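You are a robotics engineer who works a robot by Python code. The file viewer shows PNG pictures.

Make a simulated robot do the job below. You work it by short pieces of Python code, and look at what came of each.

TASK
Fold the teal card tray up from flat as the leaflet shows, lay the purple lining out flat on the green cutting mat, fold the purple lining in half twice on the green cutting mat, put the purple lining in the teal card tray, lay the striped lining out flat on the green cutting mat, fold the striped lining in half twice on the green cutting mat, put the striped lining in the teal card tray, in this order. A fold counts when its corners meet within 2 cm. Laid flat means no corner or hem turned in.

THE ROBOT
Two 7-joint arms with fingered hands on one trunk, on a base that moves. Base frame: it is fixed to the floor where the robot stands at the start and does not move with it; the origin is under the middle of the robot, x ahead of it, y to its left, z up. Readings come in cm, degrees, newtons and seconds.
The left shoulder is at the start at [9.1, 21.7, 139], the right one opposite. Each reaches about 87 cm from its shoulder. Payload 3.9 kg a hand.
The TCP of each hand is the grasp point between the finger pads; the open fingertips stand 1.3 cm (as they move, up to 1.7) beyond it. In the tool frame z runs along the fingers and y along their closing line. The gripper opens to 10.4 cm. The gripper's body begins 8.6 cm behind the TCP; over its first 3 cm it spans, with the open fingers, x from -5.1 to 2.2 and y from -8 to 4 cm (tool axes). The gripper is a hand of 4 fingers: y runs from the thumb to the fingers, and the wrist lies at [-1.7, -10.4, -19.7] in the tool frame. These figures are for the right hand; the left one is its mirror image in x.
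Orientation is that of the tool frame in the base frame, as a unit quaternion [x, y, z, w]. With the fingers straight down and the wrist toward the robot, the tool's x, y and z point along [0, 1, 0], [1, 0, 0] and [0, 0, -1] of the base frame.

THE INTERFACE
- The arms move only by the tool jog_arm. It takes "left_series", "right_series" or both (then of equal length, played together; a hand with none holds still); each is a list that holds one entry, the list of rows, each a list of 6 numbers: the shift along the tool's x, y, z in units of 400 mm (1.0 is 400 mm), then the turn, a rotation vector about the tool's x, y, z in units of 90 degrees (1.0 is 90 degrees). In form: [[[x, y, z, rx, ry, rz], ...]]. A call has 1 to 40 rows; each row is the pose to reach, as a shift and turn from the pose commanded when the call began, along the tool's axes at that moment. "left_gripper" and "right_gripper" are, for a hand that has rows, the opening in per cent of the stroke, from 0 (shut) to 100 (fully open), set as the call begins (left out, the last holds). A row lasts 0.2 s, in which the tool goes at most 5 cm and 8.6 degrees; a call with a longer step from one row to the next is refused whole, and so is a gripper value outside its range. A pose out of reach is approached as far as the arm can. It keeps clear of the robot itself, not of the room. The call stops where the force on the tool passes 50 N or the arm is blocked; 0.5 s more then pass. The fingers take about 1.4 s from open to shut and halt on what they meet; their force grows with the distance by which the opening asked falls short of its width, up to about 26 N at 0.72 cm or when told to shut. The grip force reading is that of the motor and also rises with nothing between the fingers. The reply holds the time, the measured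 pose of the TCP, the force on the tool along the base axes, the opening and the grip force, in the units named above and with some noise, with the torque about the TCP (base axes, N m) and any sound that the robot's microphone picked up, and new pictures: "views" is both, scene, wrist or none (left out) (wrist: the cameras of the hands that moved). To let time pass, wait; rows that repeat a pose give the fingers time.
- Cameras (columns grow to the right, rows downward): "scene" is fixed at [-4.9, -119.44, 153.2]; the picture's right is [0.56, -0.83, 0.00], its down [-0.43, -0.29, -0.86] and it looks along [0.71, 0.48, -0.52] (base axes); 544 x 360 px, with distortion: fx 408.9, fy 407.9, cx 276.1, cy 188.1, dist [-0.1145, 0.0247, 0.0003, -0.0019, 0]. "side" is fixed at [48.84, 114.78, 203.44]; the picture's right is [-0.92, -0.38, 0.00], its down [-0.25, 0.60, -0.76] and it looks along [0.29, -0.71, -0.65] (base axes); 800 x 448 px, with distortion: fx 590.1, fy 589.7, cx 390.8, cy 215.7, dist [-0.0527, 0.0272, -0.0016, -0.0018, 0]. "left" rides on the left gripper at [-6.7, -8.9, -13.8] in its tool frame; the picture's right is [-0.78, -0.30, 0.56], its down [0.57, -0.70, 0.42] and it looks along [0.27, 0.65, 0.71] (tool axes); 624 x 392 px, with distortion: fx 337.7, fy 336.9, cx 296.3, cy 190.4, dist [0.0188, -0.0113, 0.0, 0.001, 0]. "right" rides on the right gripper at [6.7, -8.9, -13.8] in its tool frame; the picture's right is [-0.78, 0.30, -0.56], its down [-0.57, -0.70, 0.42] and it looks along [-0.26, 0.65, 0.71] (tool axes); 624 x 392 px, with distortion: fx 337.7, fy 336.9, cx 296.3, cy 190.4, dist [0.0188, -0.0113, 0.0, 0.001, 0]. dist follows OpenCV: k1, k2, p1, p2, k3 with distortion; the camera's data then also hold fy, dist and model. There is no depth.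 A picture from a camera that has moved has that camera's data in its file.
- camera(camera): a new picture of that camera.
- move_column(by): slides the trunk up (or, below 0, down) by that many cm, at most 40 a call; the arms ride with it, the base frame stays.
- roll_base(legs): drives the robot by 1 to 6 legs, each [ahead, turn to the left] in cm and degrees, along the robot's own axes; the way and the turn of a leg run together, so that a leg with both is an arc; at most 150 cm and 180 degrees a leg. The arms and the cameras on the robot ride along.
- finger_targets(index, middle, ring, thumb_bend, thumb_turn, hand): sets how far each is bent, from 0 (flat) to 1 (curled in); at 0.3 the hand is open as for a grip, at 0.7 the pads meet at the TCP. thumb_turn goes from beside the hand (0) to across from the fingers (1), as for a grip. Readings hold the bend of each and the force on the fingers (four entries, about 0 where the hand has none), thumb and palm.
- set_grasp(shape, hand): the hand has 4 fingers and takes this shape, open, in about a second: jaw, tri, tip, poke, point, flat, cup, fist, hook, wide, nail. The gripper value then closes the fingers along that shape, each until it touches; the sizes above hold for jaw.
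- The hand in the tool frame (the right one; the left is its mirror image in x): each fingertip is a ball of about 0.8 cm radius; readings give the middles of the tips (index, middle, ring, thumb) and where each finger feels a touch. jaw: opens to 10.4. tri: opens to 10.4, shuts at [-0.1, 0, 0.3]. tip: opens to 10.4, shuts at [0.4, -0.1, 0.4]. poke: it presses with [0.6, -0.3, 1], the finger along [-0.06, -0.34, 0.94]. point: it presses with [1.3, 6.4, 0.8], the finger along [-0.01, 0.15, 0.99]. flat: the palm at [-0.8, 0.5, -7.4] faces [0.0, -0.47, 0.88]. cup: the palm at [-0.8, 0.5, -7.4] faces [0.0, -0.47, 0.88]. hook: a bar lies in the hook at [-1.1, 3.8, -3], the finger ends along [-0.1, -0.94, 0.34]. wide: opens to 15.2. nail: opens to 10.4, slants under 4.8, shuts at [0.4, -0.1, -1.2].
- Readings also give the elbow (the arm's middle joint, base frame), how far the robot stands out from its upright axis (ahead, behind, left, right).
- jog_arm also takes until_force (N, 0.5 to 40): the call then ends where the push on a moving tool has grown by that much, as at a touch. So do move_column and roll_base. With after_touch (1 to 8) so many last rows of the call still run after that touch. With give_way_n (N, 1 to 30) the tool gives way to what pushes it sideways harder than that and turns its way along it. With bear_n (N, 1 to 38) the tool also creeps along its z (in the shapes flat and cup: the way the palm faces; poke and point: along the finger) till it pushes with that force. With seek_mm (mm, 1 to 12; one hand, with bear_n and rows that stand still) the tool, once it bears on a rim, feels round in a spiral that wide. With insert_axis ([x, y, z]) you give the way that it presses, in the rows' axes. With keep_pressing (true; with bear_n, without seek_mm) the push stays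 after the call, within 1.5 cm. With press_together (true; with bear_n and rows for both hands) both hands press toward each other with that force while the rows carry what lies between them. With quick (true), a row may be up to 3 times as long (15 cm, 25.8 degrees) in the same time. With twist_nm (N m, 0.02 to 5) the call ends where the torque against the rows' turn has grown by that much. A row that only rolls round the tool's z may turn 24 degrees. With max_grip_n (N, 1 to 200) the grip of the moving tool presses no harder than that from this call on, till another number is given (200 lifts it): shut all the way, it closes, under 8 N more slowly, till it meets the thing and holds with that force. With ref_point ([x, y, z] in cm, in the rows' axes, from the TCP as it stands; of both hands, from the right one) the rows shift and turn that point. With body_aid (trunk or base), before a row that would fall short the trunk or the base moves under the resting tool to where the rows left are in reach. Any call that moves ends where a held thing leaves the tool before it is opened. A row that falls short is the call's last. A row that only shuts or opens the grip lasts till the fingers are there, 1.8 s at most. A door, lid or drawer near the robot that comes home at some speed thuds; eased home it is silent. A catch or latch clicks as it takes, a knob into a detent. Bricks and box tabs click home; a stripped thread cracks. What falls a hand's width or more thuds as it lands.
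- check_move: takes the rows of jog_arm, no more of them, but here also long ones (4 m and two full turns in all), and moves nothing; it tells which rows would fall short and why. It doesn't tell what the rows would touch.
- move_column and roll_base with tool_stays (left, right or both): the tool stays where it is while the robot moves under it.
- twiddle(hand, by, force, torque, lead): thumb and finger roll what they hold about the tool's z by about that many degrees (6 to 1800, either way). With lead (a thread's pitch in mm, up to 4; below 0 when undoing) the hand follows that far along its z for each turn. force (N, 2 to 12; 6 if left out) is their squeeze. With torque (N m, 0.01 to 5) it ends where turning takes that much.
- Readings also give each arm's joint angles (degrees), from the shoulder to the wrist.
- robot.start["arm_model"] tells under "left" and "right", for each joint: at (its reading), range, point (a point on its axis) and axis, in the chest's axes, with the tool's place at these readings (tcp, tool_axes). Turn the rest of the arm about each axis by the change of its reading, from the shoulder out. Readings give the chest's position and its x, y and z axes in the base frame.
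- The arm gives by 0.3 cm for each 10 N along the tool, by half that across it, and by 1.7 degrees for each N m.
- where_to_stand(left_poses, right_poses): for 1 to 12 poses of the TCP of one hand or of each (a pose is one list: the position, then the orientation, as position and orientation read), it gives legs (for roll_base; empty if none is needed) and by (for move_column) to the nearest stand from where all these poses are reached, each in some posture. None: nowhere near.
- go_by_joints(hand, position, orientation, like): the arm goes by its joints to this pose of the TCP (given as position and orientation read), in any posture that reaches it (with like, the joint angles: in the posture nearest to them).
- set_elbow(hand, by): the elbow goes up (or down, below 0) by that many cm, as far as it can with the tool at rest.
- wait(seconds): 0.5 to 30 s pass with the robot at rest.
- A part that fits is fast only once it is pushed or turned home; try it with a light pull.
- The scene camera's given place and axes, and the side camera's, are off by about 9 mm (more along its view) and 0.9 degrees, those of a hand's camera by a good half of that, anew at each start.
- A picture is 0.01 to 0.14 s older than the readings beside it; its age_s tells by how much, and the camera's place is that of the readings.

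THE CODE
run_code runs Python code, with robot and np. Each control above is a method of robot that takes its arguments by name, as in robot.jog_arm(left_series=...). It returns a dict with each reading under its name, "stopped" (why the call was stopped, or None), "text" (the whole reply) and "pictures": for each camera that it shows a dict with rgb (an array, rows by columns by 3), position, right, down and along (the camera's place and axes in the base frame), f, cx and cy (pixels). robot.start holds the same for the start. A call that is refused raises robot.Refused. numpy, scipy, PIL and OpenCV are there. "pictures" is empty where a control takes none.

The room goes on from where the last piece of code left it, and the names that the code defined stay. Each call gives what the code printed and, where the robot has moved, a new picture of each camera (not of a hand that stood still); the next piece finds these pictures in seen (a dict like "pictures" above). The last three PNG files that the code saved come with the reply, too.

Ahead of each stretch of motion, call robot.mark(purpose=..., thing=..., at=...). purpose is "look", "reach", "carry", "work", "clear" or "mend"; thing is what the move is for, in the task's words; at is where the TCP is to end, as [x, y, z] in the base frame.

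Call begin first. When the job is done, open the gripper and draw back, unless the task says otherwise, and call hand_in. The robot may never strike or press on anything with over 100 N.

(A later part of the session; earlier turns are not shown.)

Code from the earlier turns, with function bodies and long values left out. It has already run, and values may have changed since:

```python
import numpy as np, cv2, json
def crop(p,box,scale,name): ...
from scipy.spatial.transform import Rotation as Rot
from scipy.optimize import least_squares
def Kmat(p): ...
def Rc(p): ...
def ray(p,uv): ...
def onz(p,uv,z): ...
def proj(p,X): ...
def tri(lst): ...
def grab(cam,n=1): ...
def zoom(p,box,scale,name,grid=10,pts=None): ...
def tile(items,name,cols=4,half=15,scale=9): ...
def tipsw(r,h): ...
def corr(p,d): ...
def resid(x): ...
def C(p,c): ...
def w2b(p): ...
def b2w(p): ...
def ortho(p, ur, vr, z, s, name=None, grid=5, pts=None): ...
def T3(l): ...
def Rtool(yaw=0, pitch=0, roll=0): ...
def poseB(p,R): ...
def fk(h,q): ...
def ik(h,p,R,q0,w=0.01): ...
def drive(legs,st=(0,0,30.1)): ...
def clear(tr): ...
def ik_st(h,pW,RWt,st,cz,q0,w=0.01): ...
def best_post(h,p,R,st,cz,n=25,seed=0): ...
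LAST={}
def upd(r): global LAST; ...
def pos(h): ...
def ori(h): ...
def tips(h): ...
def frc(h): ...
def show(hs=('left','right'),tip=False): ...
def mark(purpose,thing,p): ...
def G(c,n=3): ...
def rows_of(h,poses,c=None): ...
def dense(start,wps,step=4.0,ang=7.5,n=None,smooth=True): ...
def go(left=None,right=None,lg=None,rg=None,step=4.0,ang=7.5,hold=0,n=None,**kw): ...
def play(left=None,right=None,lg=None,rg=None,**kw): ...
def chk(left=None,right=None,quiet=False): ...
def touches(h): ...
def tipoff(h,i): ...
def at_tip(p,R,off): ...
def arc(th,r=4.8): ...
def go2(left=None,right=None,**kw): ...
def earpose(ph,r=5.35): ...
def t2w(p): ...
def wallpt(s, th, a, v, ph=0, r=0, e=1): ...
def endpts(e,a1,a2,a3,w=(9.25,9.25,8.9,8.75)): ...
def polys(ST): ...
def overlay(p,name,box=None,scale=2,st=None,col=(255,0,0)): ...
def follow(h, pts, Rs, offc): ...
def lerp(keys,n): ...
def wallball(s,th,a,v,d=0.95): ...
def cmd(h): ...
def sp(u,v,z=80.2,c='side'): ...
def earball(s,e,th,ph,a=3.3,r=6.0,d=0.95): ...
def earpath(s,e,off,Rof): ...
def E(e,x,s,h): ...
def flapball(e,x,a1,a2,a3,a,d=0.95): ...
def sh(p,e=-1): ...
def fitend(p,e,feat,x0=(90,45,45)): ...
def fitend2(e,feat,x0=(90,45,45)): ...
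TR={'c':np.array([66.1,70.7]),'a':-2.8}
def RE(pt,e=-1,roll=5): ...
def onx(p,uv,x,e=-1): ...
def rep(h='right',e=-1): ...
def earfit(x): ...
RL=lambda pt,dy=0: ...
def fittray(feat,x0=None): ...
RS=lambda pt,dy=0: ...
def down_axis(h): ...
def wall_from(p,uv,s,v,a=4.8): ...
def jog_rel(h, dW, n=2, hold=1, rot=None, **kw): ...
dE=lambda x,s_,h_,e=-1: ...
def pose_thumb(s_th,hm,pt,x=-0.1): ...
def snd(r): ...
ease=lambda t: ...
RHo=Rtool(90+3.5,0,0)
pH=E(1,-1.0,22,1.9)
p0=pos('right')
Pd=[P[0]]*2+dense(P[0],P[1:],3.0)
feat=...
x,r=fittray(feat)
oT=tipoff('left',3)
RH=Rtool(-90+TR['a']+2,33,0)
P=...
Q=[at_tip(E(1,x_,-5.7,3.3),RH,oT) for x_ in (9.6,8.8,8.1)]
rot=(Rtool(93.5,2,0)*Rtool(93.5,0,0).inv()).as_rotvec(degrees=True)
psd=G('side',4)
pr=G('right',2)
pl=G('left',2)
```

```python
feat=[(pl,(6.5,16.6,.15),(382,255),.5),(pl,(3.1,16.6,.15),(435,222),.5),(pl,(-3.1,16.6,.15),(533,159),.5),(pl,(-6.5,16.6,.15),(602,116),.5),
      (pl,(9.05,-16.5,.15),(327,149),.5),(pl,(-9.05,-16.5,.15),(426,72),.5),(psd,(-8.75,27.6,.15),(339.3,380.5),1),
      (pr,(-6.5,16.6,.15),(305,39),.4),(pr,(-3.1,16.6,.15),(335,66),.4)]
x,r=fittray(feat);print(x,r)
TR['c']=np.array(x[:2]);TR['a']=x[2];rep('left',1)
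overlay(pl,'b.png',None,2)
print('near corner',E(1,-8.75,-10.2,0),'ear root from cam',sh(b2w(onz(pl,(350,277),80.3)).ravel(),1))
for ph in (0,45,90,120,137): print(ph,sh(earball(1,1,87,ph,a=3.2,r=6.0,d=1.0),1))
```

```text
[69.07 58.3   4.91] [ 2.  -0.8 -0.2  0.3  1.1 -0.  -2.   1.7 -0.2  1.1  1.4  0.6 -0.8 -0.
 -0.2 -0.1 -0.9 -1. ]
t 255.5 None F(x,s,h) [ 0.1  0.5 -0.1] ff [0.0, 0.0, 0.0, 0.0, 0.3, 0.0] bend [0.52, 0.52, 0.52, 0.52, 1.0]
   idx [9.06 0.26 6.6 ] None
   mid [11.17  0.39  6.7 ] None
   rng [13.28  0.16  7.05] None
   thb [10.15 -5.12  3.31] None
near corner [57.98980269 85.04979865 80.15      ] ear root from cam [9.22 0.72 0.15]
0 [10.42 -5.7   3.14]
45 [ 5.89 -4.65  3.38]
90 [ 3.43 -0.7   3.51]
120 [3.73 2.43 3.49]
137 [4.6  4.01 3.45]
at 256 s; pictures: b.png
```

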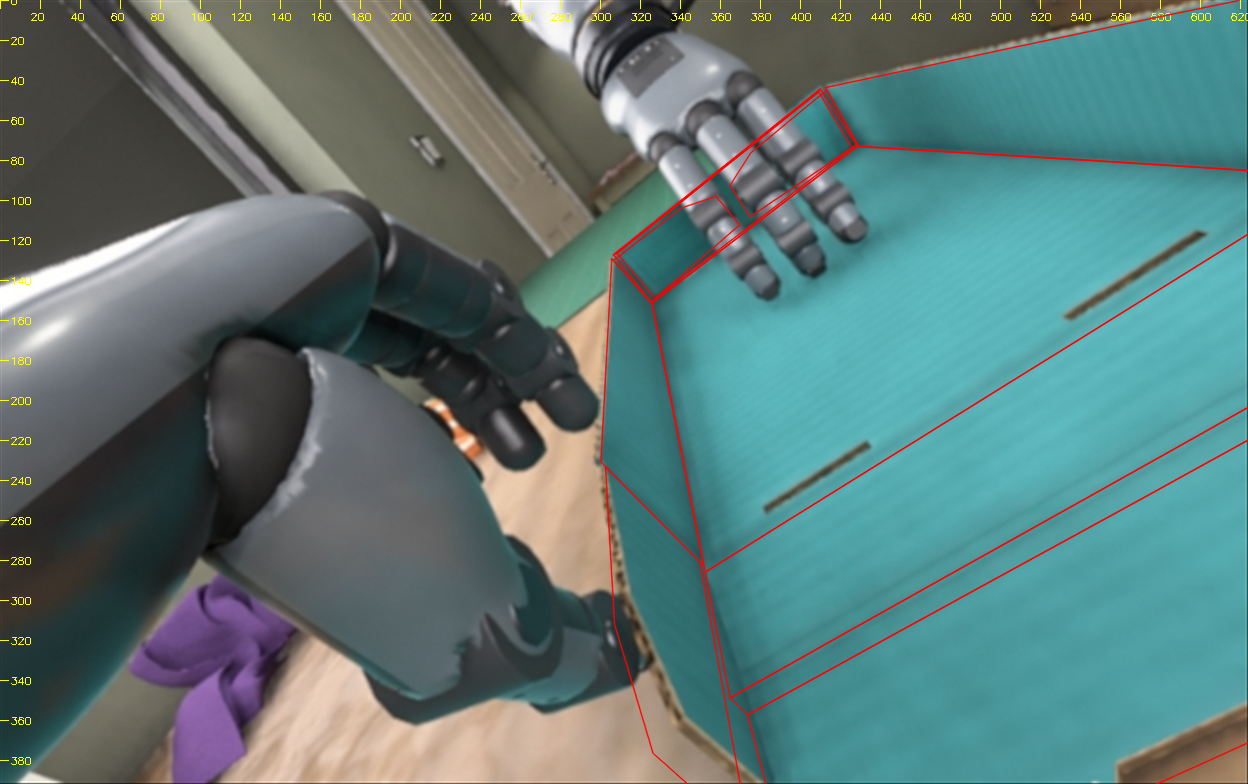

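```python
RH=Rtool(-90+TR['a'],33,0)
def ear_rows(sg,phs): return [at_tip(earball(sg,1,87,ph,a=3.1,r=5.6,d=1.0),RH,oT) for ph in phs]
far=ear_rows(1,(10,26,42,58,74,90,105,118,128,135,135))
up1=[at_tip(earball(1,1,87,122,a=3.1,r=5.6)+[0,0,1.6],RH,oT),at_tip(earball(1,1,87,112,a=3.1,r=5.6)+[0,0,3.6],RH,oT)]
nstart=[at_tip(E(1,-9.0,-5.3,7.0),RH,oT),at_tip(E(1,-11.4,-5.3,6.0),RH,oT),at_tip(E(1,-11.5,-5.3,4.4),RH,oT),at_tip(E(1,-11.2,-5.3,3.2),RH,oT)]
A=far+up1+dense(up1[-1],nstart[:1],3.5)+nstart[1:]
assert chk(A,None,True)
mark('work','teal card tray',A[-1][0])
play(left=A);rep('left',1);rep('right',1)
pr=G('right',2);pl=G('left',2);psd=G('side',3);zoom(psd,(290,280,400,390),9,'a.png',10);zoom(pr,(200,0,624,240),3,'b.png',20)
```

```text
t 260.9 None F(x,s,h) [0.2 0.2 0. ] ff [0.0, 0.0, 0.0, 0.0, 0.1, 0.1] bend [0.52, 0.52, 0.52, 0.51, 1.0]
   idx [-12.     0.13   6.46] None
   mid [-9.89  0.21  6.54] None
   rng [-7.78 -0.06  6.89] None
   thb [-11.03  -5.25   3.12] None
t 260.9 None F(x,s,h) [-1.  -0.3 21. ] ff [0.0, 11.7, 0.0, 0.0, 9.0, 0.0] bend [0.3, 0.3, 0.3, 0.4, 0.98]
   idx [-2.33 15.88  1.03] None
   mid [-0.05 15.74  1.  ] [-0.06 -0.21 -0.83]
   rng [ 2.37 15.9   1.39] None
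   thb [-1.43 27.81  0.99] [-0.39  0.63 -0.78]
at 265 s; pictures: scene, right, left, side, a.png, b.png
```

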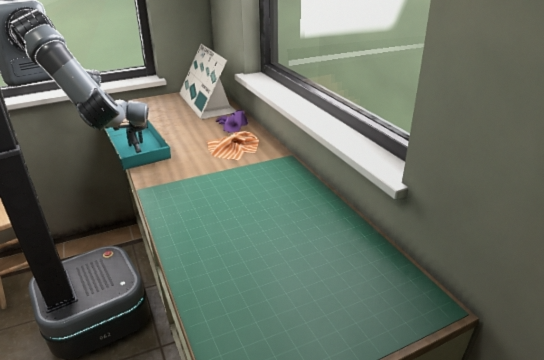

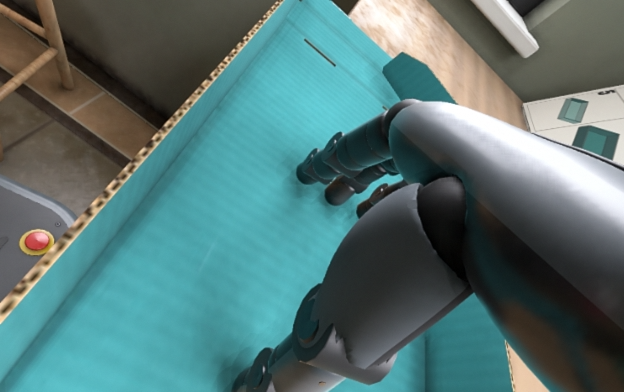

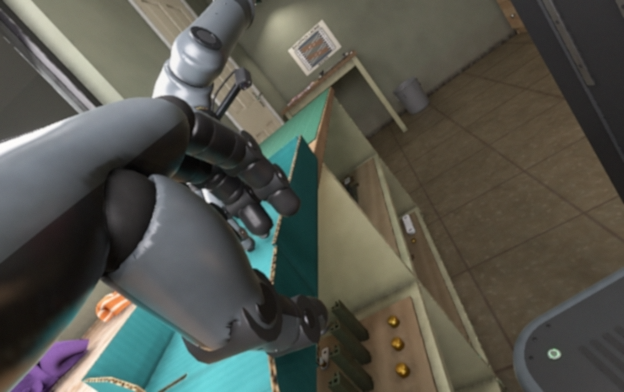

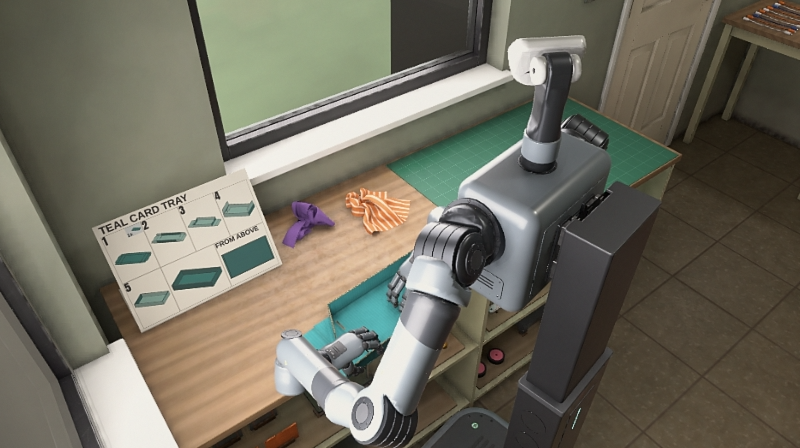

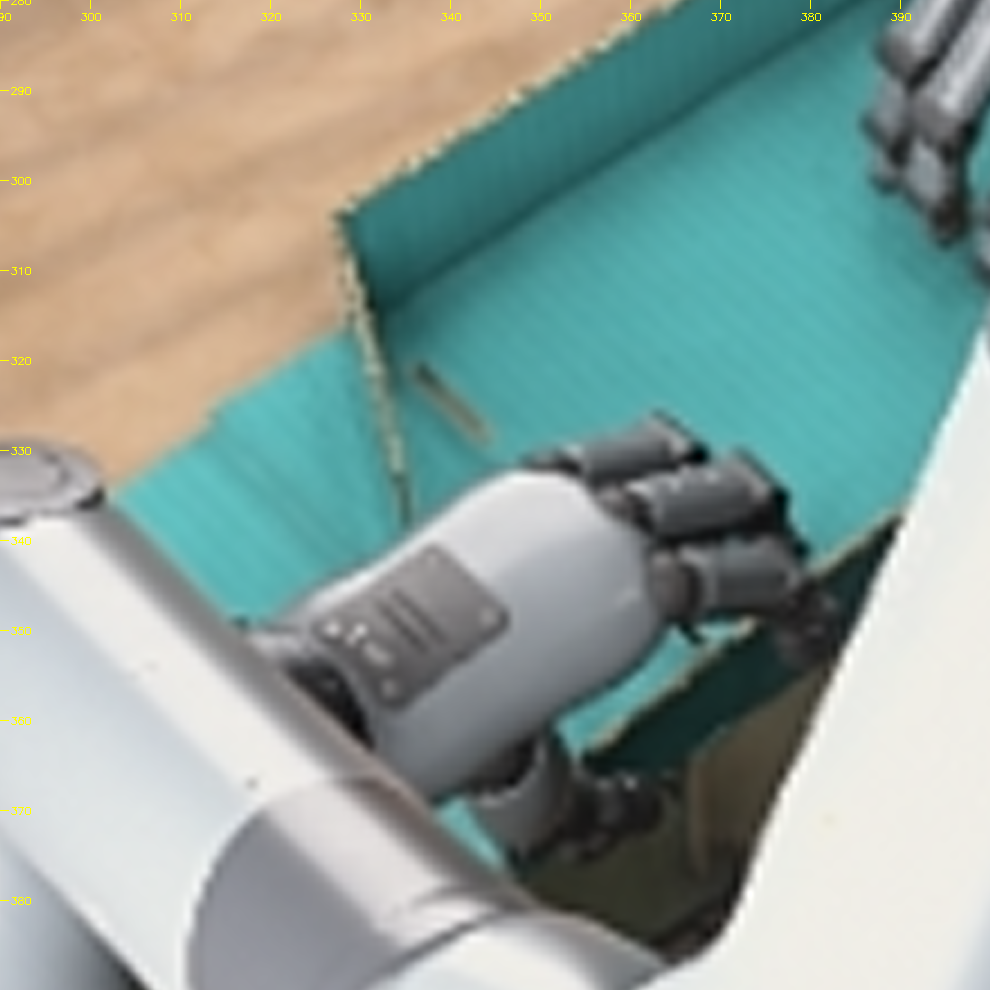

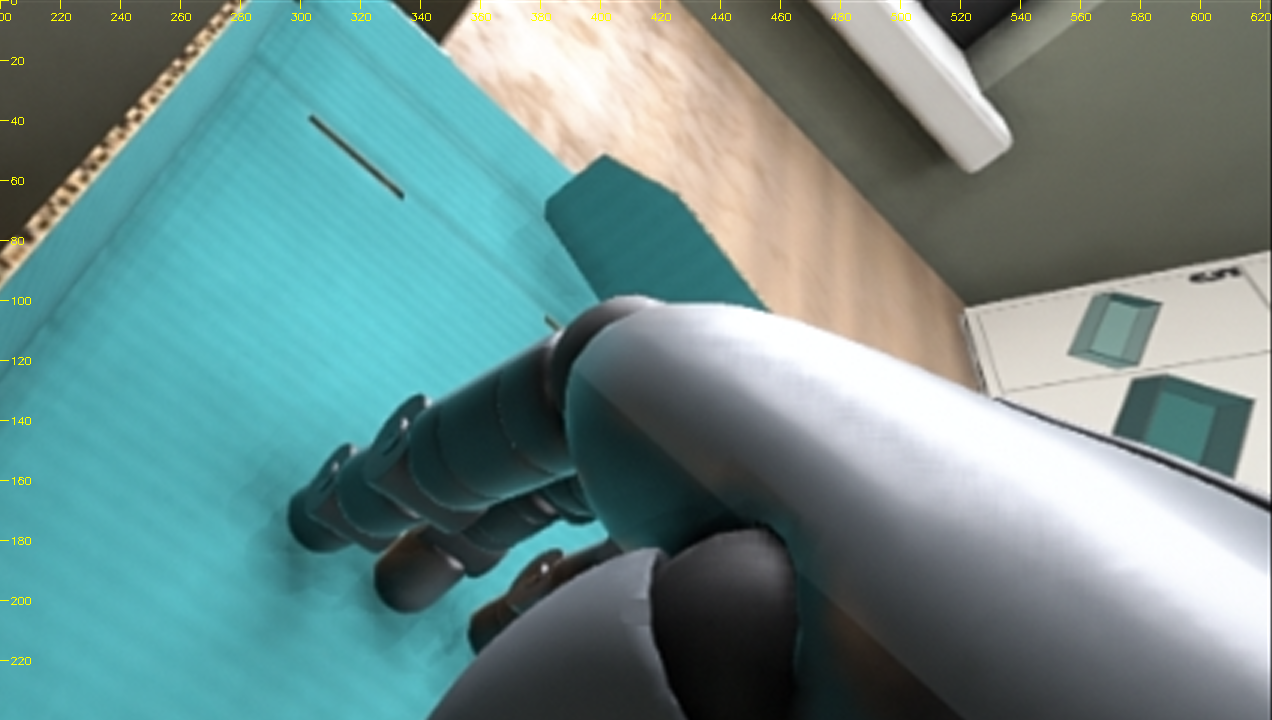

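```python
def earang(feat,sg):
    f=lambda x: np.concatenate([proj(p,w2b(t2w(wallpt(sg,x[0],a,17.1,x[1],r_,1))))[0]-uv for p,(a,r_),uv in feat])
    s=least_squares(f,[86,66]);return s.x.round(1),s.fun.round(1)
print(earang([(pr,(3.1,8.8),(401.5,51.5)),(pr,(4.6,6.0),(426,65)),(pr,(0.8,8.8),(382,68)),(psd,(3.1,8.8),(335,337))],1))
near=ear_rows(-1,(0,14,30,46,62,78,94,108,121,131,139,139))
up2=[at_tip(earball(-1,1,87,122,a=3.1,r=5.6)+[0,0,1.6],RH,oT),at_tip(earball(-1,1,87,105,a=3.1,r=5.6)+[0,0,3.6],RH,oT)]
xh=-6.4
print('table edge at x=',sh([62.6,86.5,80.15],1))
hk=[at_tip(E(1,xh,-7,6.4),RH,oT),at_tip(E(1,xh,-11.4,4.0),RH,oT),at_tip(E(1,xh,-12.0,1.5),RH,oT)]
A=near+up2+dense(up2[-1],hk,3.0)
assert chk(A,None,True)
mark('work','teal card tray',A[-1][0])
play(left=A);rep('left',1);rep('right',1)
pr=G('right',2);pl=G('left',2);psd=G('side',3);zoom(psd,(290,280,400,390),9,'a.png',10);zoom(pr,(200,0,624,240),3,'b.png',20);zoom(pl,(0,0,624,392),2,'c.png',20)
```

```text
(array([86.4, 60.6]), array([-2.7,  0.2,  1.2, -0.1, -1.2, -1.1, -3.7, -4.6]))
table edge at x= [ -4.03 -11.25   0.  ]
t 271.8 None F(x,s,h) [-0.2 -0.8 -0.1] ff [0.0, 0.1, 0.1, 0.0, 0.0, 0.0] bend [0.52, 0.52, 0.52, 0.51, 1.0]
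   idx [-7.59 -6.74  4.85] None
   mid [-5.48 -6.65  4.95] None
   rng [-3.37 -6.91  5.31] None
   thb [ -6.56 -12.14   1.54] None
t 271.8 None F(x,s,h) [ 0.4  3.2 20.1] ff [0.0, 10.9, 0.1, 0.0, 9.7, 0.1] bend [0.3, 0.3, 0.3, 0.4, 0.98]
   idx [-2.32 16.19  1.  ] None
   mid [-0.05 16.03  0.96] [-0.1  -0.27 -0.74]
   rng [ 2.38 16.18  1.35] None
   thb [-1.41 27.97  0.94] [-0.35  0.71 -0.75]
at 276 s; pictures: scene, left, side, a.png, b.png, c.png
```

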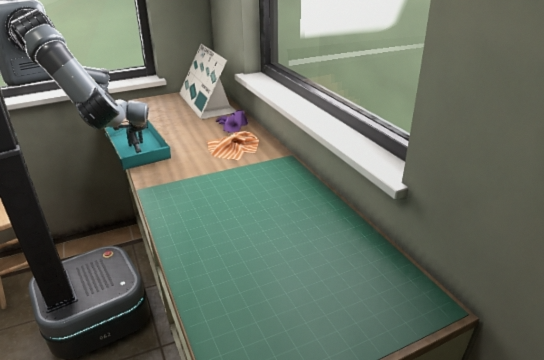

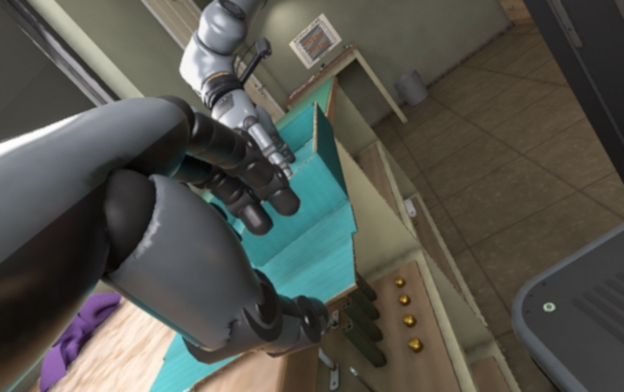

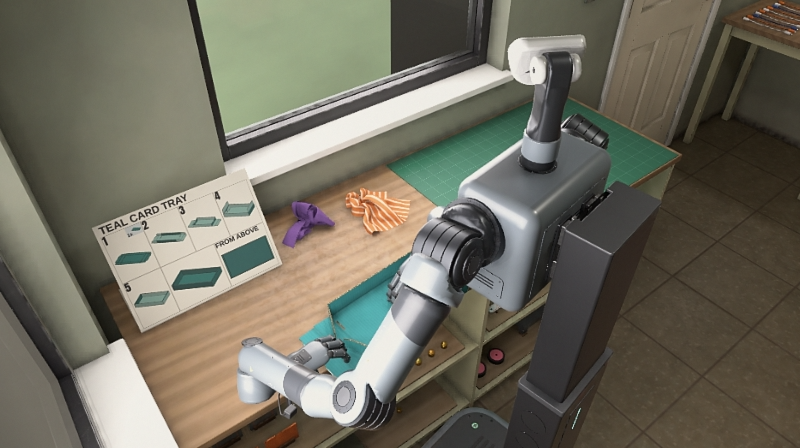

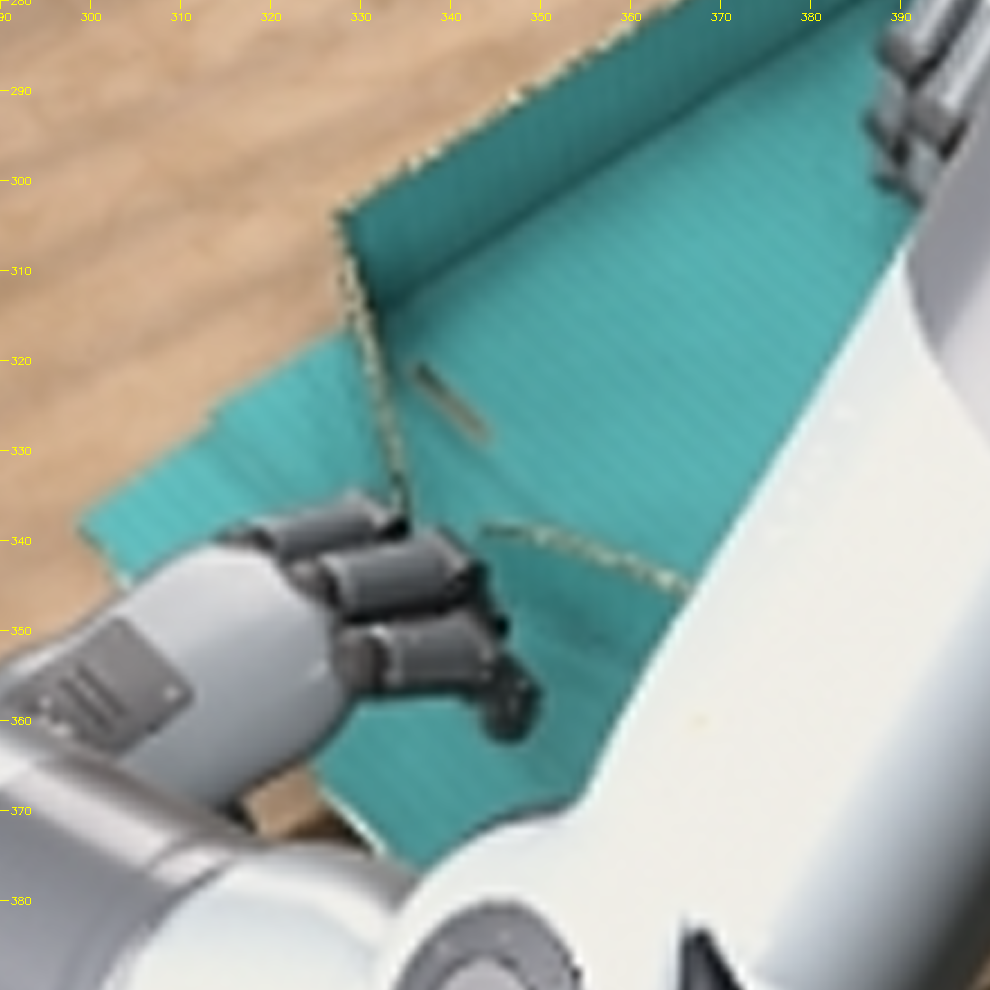

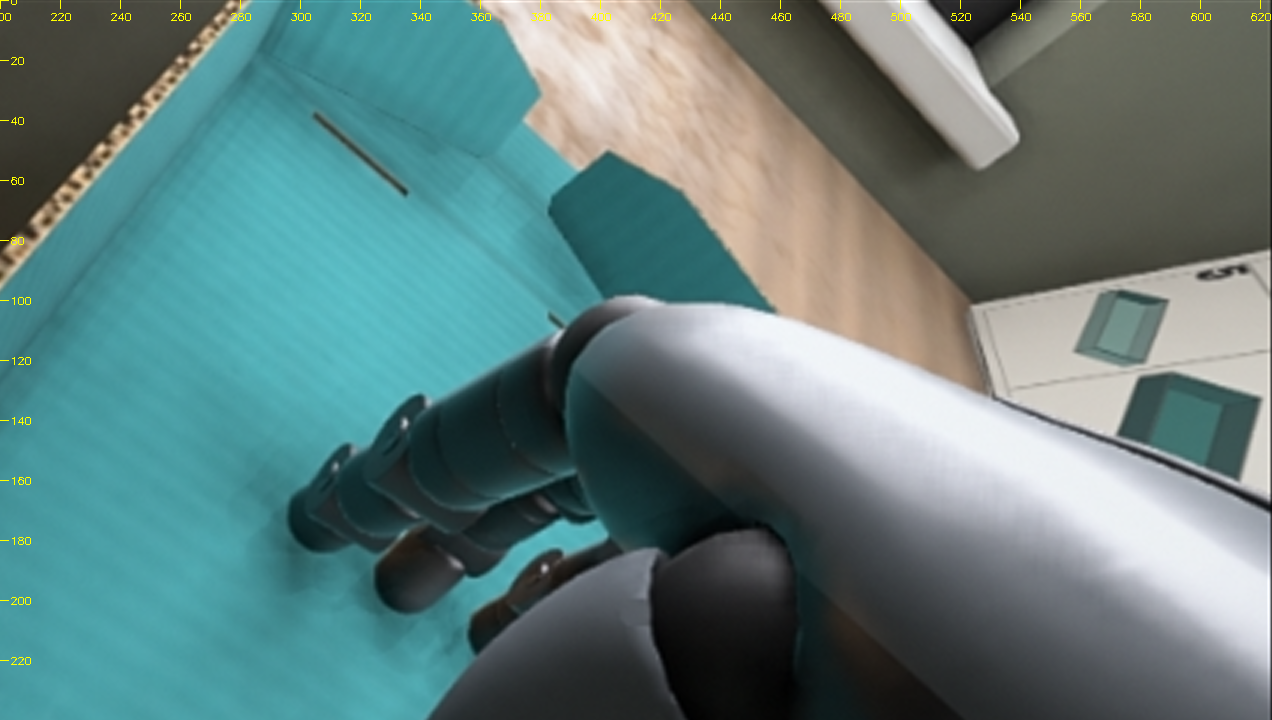

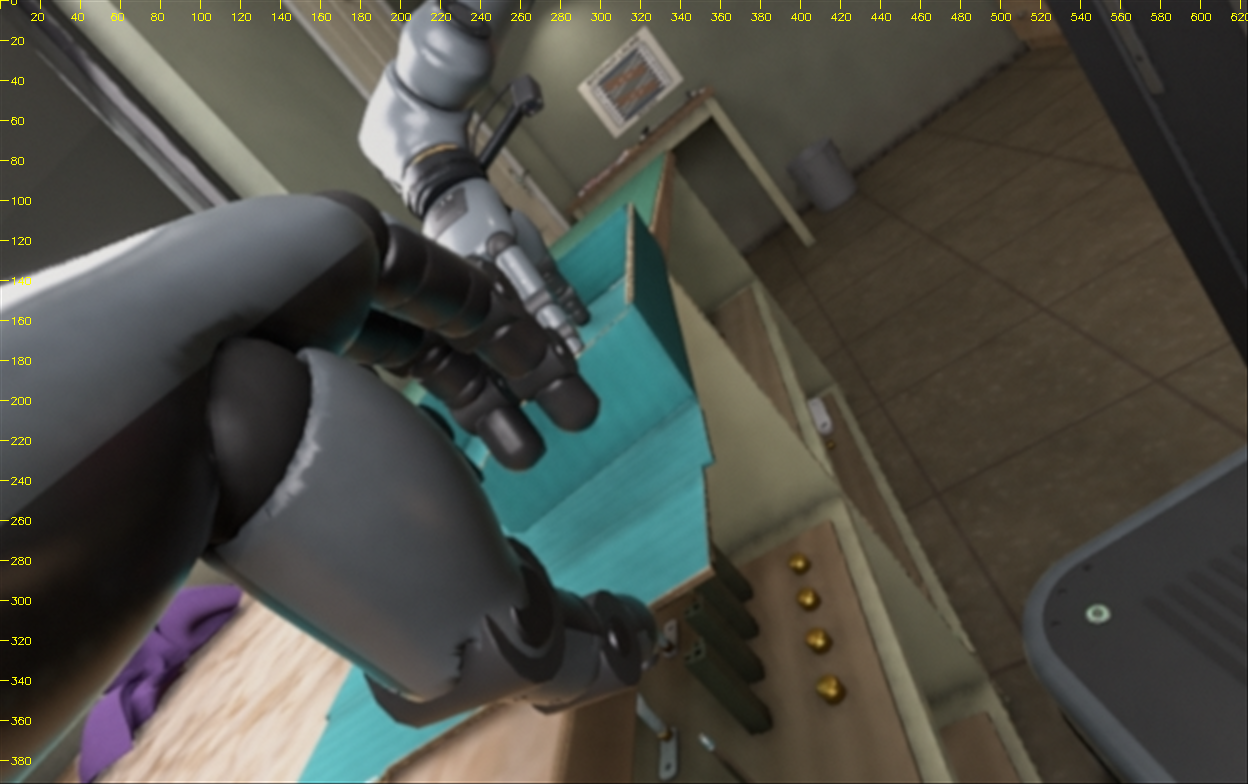

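```python
RHk=Rtool(-90+TR['a']-15,33,0)
oR=np.array([-1.1,6.0,0.4]);oRt=np.array([0,-6,0.1])
Rk=Rtool(90+TR['a'],10.5,0)
pk=at_tip(E(1,-1.15,6.3,1.5),Rk,oRt)
p0=pos('right')
Rw=[(p0+[0,0.5,2.2],Rtool(94,5,0)),(pk[0]+dE(0,5,3.8,1),Rk),(pk[0]+dE(0,0.3,3.6,1),Rk),(pk[0]+dE(0,0,2.0,1),Rk),pk]
Lw=[at_tip(E(1,-7.4,-12.2,0.8),RHk,oT),at_tip(E(1,-7.4,-11.9,-1.85),RHk,oT)]
Rp=dense(cmd('right'),Rw,2.6);Lp=dense(cmd('left'),Lw,1.0,4)
for w in Rp: print(sh(w[0]+w[1].apply(oR),1),sh(w[0]+w[1].apply(oRt),1))
print(len(Lp),len(Rp),[sh(Lw[-1][0]+RHk.apply(o),1).tolist() for o in LAST['left_fingertips']])
assert chk(Lw,Rw,True)
mark('reach','teal card tray',pk[0])
play(Lp,Rp,rg=100);rep('right',1);rep('left',1)
pr=G('right',2);pl=G('left',2);psd=G('side',3);zoom(psd,(290,280,400,390),9,'a.png',10);zoom(pr,(0,0,624,392),2,'b.png',20);zoom(pl,(0,0,624,392),2,'c.png',20)
```

```text
[-0.02 15.64  3.15] [-1.32 27.61  2.48]
[-0.03 13.44  4.  ] [-1.29 25.4   3.1 ]
[-0.03 10.98  4.56] [-1.27 22.92  3.49]
[-0.04  8.51  5.13] [-1.24 20.44  3.88]
[-0.04  6.05  5.69] [-1.22 17.96  4.26]
[-0.04  3.59  6.25] [-1.19 15.48  4.65]
[-0.05  1.13  6.81] [-1.17 13.    5.04]
[-0.05 -1.35  7.16] [-1.15 10.5   5.27]
[-0.05 -3.86  7.05] [-1.15  7.99  5.16]
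[-0.05 -5.46  5.89] [-1.15  6.39  4.  ]
[-0.05 -5.55  3.39] [-1.15  6.3   1.5 ]
7 11 [[-9.75, -6.94, 1.45], [-7.74, -6.31, 1.55], [-5.63, -6.02, 1.9], [-7.4, -11.9, -1.85]]
t 281.4 None F(x,s,h) [ 0.2 -0.3 -0.7] ff [0.0, 0.1, 0.0, 0.0, 0.0, 0.1] bend [0.3, 0.3, 0.3, 0.3, 0.98]
   idx [-2.35 -5.12  2.83] None
   mid [-0.08 -5.32  2.8 ] None
   rng [ 2.36 -5.17  3.15] None
   thb [-1.2   6.52  1.05] None
t 281.4 None F(x,s,h) [ 0.6 -0.6  0.5] ff [0.1, 0.0, 0.0, 0.0, 0.1, 0.0] bend [0.52, 0.52, 0.52, 0.51, 1.0]
   idx [-9.65 -6.84  1.39] None
   mid [-7.64 -6.22  1.47] None
   rng [-5.53 -5.92  1.81] None
   thb [ -7.31 -11.81  -1.91] None
at 281 s; pictures: scene, right, left, side, a.png, b.png, c.png
```

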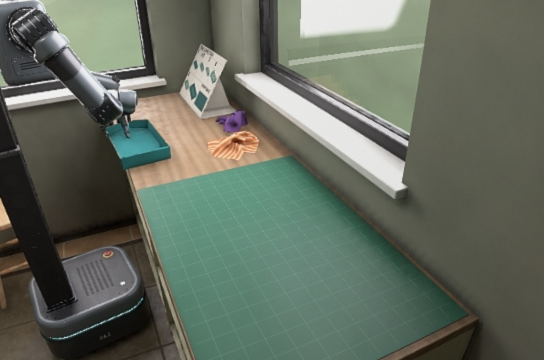

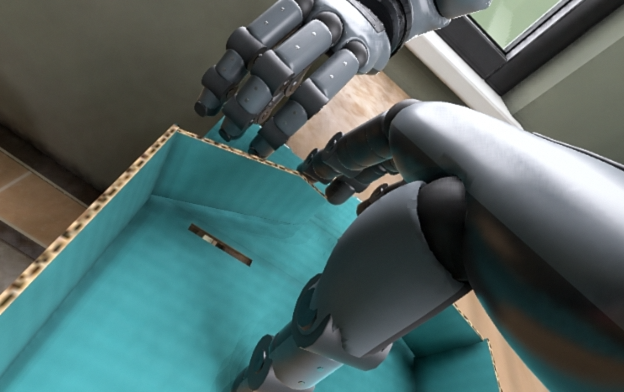

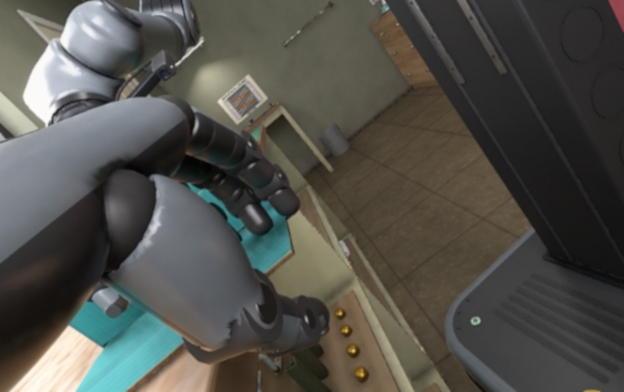

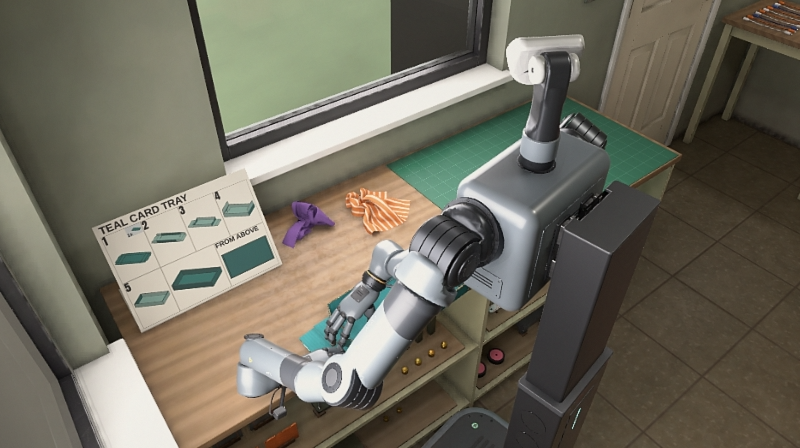

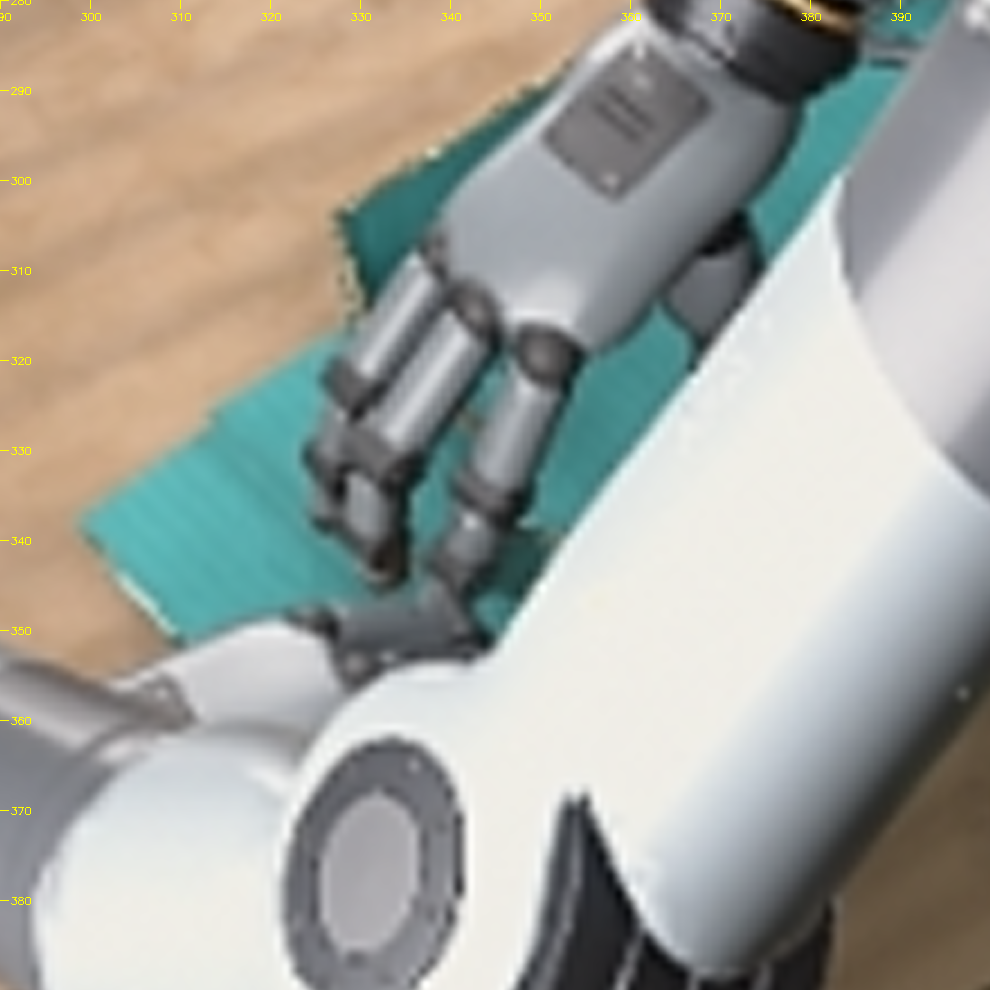

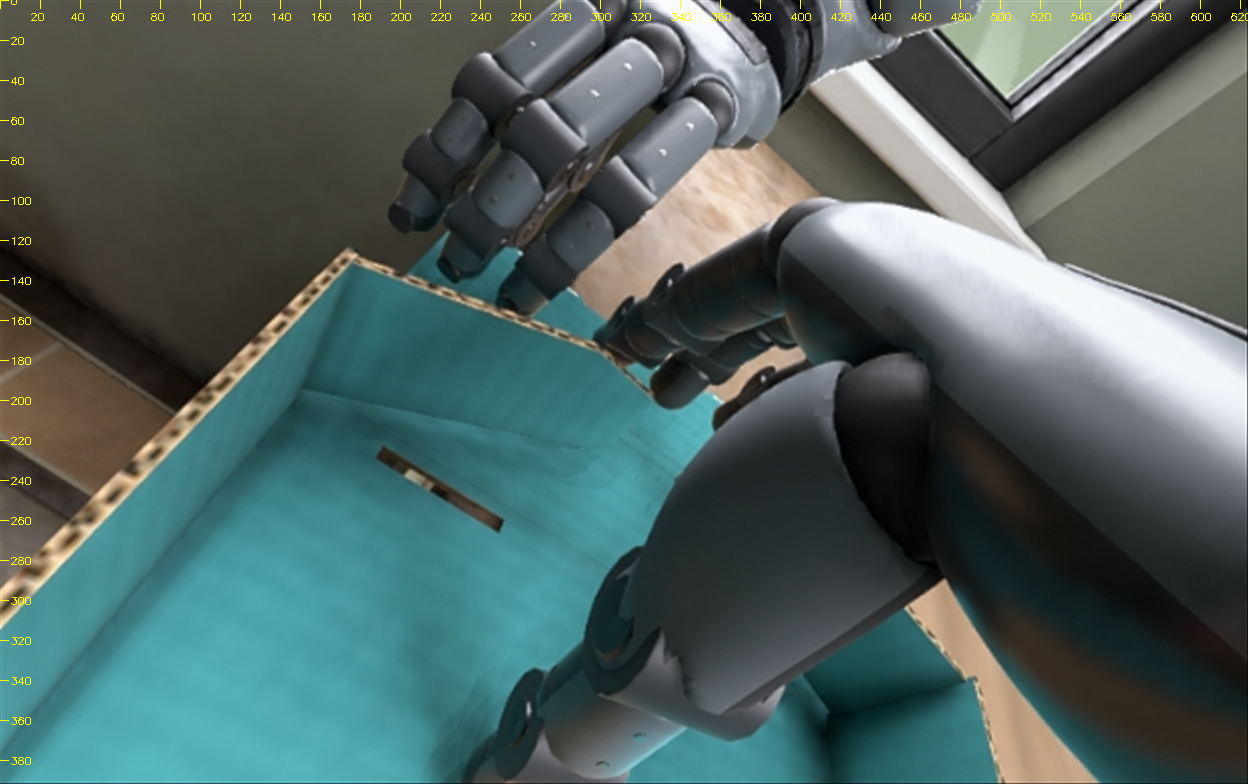

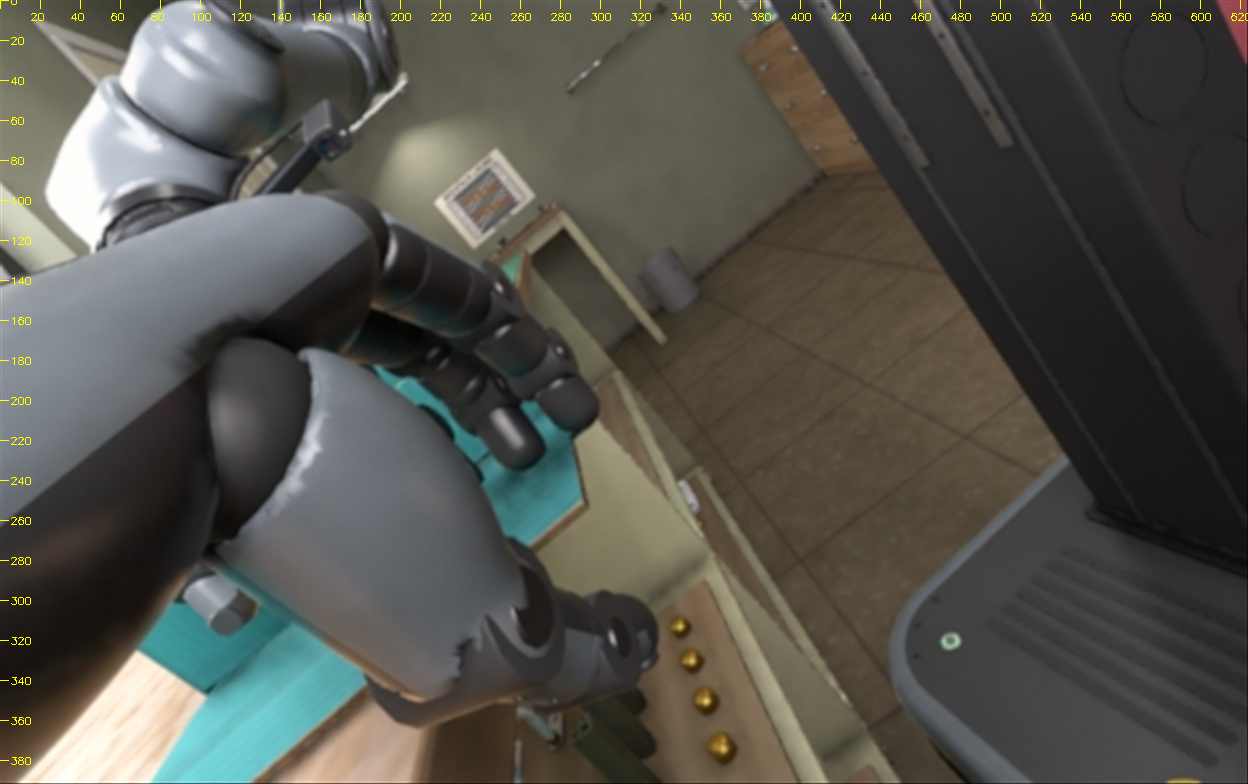

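```python
mark('work','teal card tray',pos('right')+[0,0,-0.5])
rot=(Rtool(90+TR['a'],12.5,0)*Rk.inv()).as_rotvec(degrees=True)
jog_rel('right',[0,0,-0.4],1,3,rot=rot,ref_point=tipoff('right',3).tolist(),bear_n=15,insert_axis=down_axis('right'),keep_pressing=True);rep('right',1)
upd(robot.finger_targets(index=0.74,middle=0.74,ring=0.74,hand='right'));rep('right',1)
pr=G('right',2);pl=G('left',2);psd=G('side',3);zoom(psd,(290,280,400,390),9,'a.png',10);zoom(pr,(0,0,624,392),2,'b.png',20)
```

```text
t 282.7 None F(x,s,h) [-1.4 -1.3 17.6] ff [0.0, 0.1, 0.0, 0.1, 17.1, 0.1] bend [0.3, 0.3, 0.3, 0.35, 0.98]
   idx [-2.42 -5.32  2.75] None
   mid [-0.15 -5.51  2.73] None
   rng [ 2.29 -5.35  3.08] None
   thb [-1.29  6.57  0.89] [-0.32  0.72 -0.7 ]
t 284.2 None F(x,s,h) [-0.2 -0.5 15.8] ff [0.1, 0.0, 0.2, 0.1, 15.5, 0.0] bend [0.66, 0.64, 0.67, 0.29, 0.97]
   idx [-2.04 -0.66  1.95] None
   mid [-0.12 -1.02  2.16] None
   rng [ 1.87 -0.61  2.36] None
   thb [-1.28  6.68  0.96] [-0.29  0.6  -0.81]
at 285 s; pictures: scene, right, side, a.png, b.png
```

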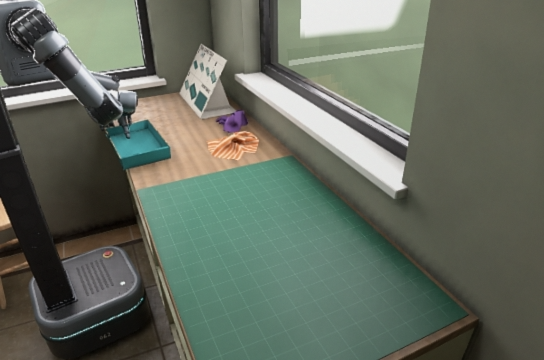

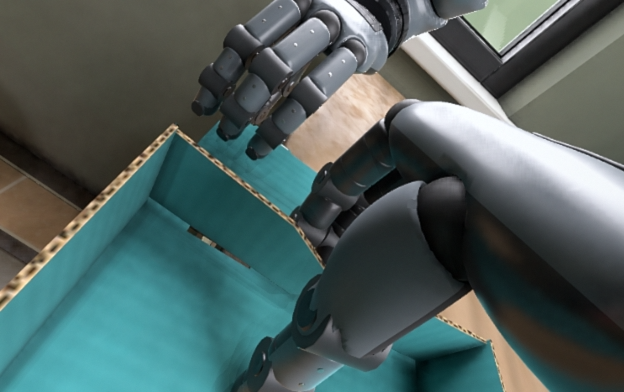

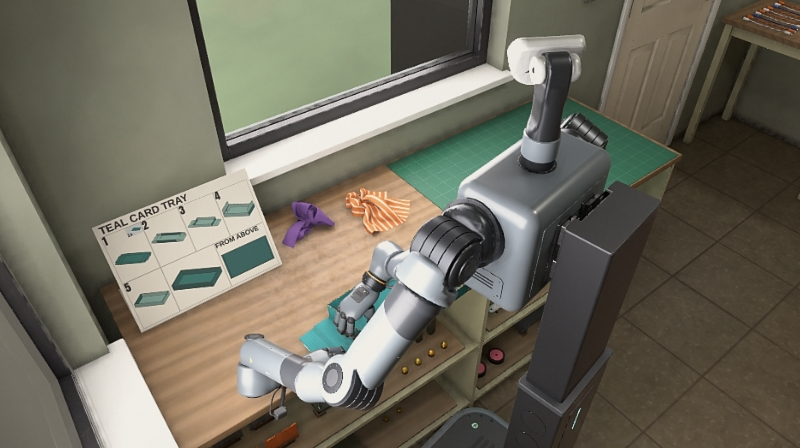

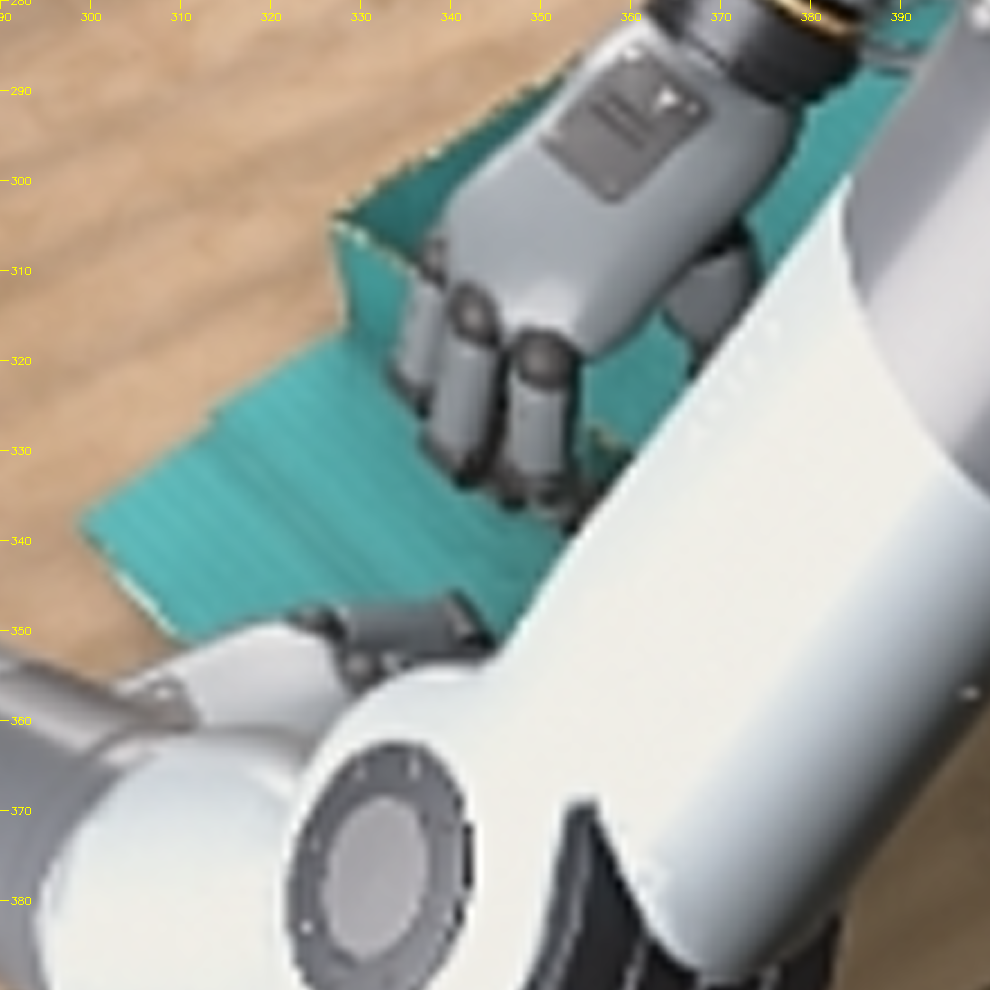

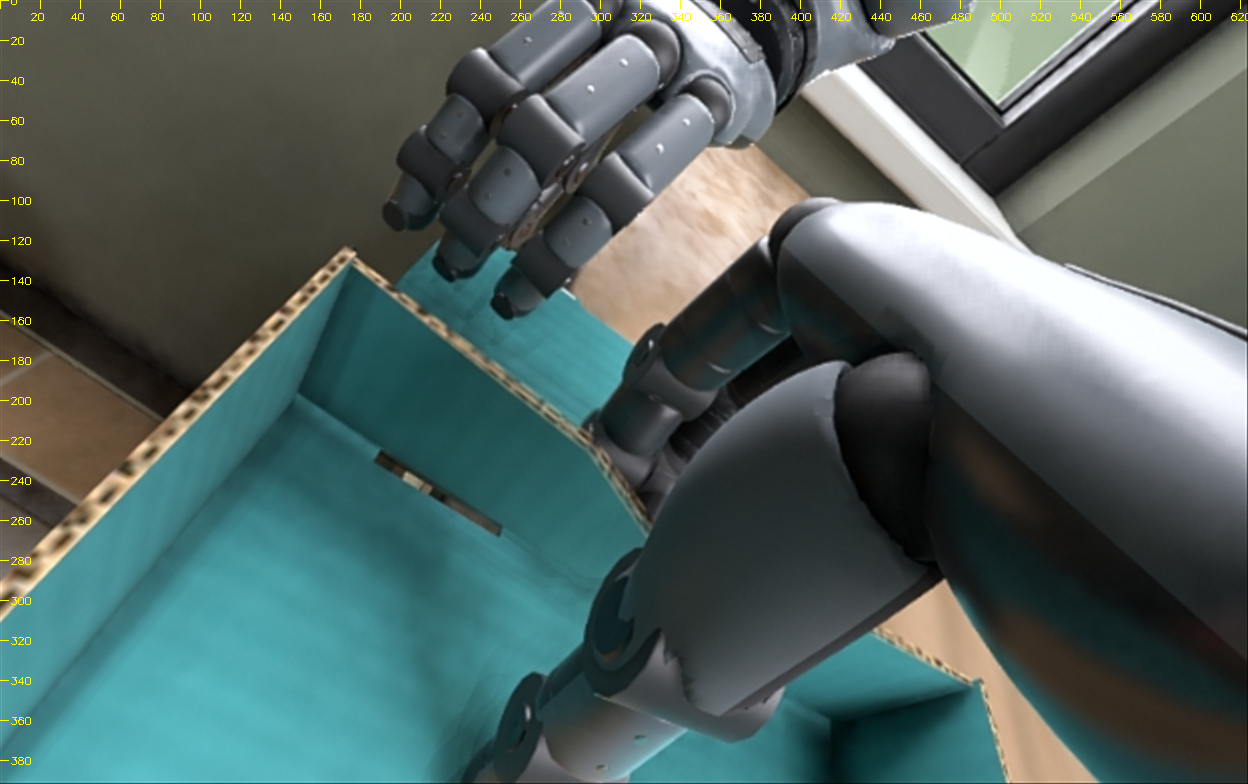

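```python
def rel_rows(h,items,about=(0,0,0)):
    R=ori(h);o=np.array(about,float);rows=[]
    for dW,rv in items:
        r=Rot.from_rotvec(R.inv().apply(np.array(rv,float)),degrees=True)
        t=R.inv().apply(np.array(dW,float))+o-r.apply(o)
        rows.append([*(t/40.).tolist(),*(r.as_rotvec(degrees=True)/90.).tolist()])
    return rows
def raw(**kw):
    r=upd(robot.jog_arm(**kw))
    for l in snd(r): print('  >',l)
    return r
r=upd(robot.camera(camera='right')) if False else None
xh=-7.4
pts_=[E(1,xh,-10.2,-1.85),E(1,xh,-8.65,-1.8),E(1,xh,-8.6,-1.0)]+[flapball(1,xh,a1,.29*a1,.29*a1,3.1) for a1 in (6,12,18,24,30,36,42,48,54,60,66,72)]
Lp=[at_tip(q,RHk,oT) for q in pts_];Lp+= [Lp[-1]]
print([sh(q,1).tolist() for q in pts_])
ax=(Rtool(90+TR['a'],20,0)*Rtool(90+TR['a'],10,0).inv()).as_rotvec(degrees=True)/10
dp=[0]*7+[2,7,14,22,29,34,36,36,36]
print(len(Lp),len(dp))
Rr=rel_rows('right',[([0,0,0],ax*d) for d in dp],tipoff('right',3))
t=robot.check_move(left_series=[rows_of('left',Lp)],right_series=[Rr])['text'];print('fall short' in t)
assert 'fall short' not in t
mark('work','teal card tray',Lp[-1][0])
raw(left_series=[rows_of('left',Lp)],right_series=[Rr]);rep('left',1);rep('right',1)
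pr=G('right',2);pl=G('left',2);psd=G('side',3);zoom(psd,(290,280,400,390),9,'a.png',10);zoom(pr,(0,0,624,392),2,'b.png',20);zoom(pl,(0,0,624,392),2,'c.png',20)
```

```text
[[-7.4, -10.2, -1.85], [-7.4, -8.65, -1.8], [-7.4, -8.6, -1.0], [-7.4, -8.78, 0.18], [-7.4, -8.71, 1.31], [-7.4, -8.48, 2.43], [-7.4, -8.11, 3.51], [-7.4, -7.59, 4.53], [-7.4, -6.94, 5.46], [-7.4, -6.16, 6.31], [-7.4, -5.29, 7.03], [-7.4, -4.32, 7.63], [-7.4, -3.29, 8.1], [-7.4, -2.21, 8.41], [-7.4, -1.1, 8.58]]
16 16
False
  > stops so far: 1, the hardest at 61 N
  > stopped in row 12 (right hand): the force on the tool passed its limit at 61 N (the readings are from after the stop); the commanded pose is now the measured one
t 287.8 stopped in row 12 (right hand): the force on the tool passed its limit at 61 N (the readings are from after the stop); the commanded pose is now the measured one F(x,s,h) [ 1.1 -1.7 -0.6] ff [0.0, 0.1, 0.0, 0.0, 1.6, 0.0] bend [0.52, 0.52, 0.52, 0.53, 1.0]
   idx [-9.37 -0.85 10.01] None
   mid [-7.35 -0.23 10.1 ] None
   rng [-5.24  0.05 10.44] None
   thb [-7.07 -5.64  6.78] [0.04 0.72 0.17]
t 287.8 stopped in row 12 (right hand): the force on the tool passed its limit at 61 N (the readings are from after the stop); the commanded pose is now the measured one F(x,s,h) [-3.3  1.3 11. ] ff [0.1, 0.0, 0.2, 0.0, 10.7, 0.0] bend [0.74, 0.74, 0.74, 0.34, 0.95]
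   idx [-0.83  1.96  4.  ] None
   mid [1.04 1.9  4.16] None
   rng [2.76 2.16 4.41] None
   thb [-0.45  6.72  1.03] [-0.25  0.64 -0.95]
at 288 s; hardest force stop 61 N; pictures: scene, right, left, side, a.png, b.png, c.png
```

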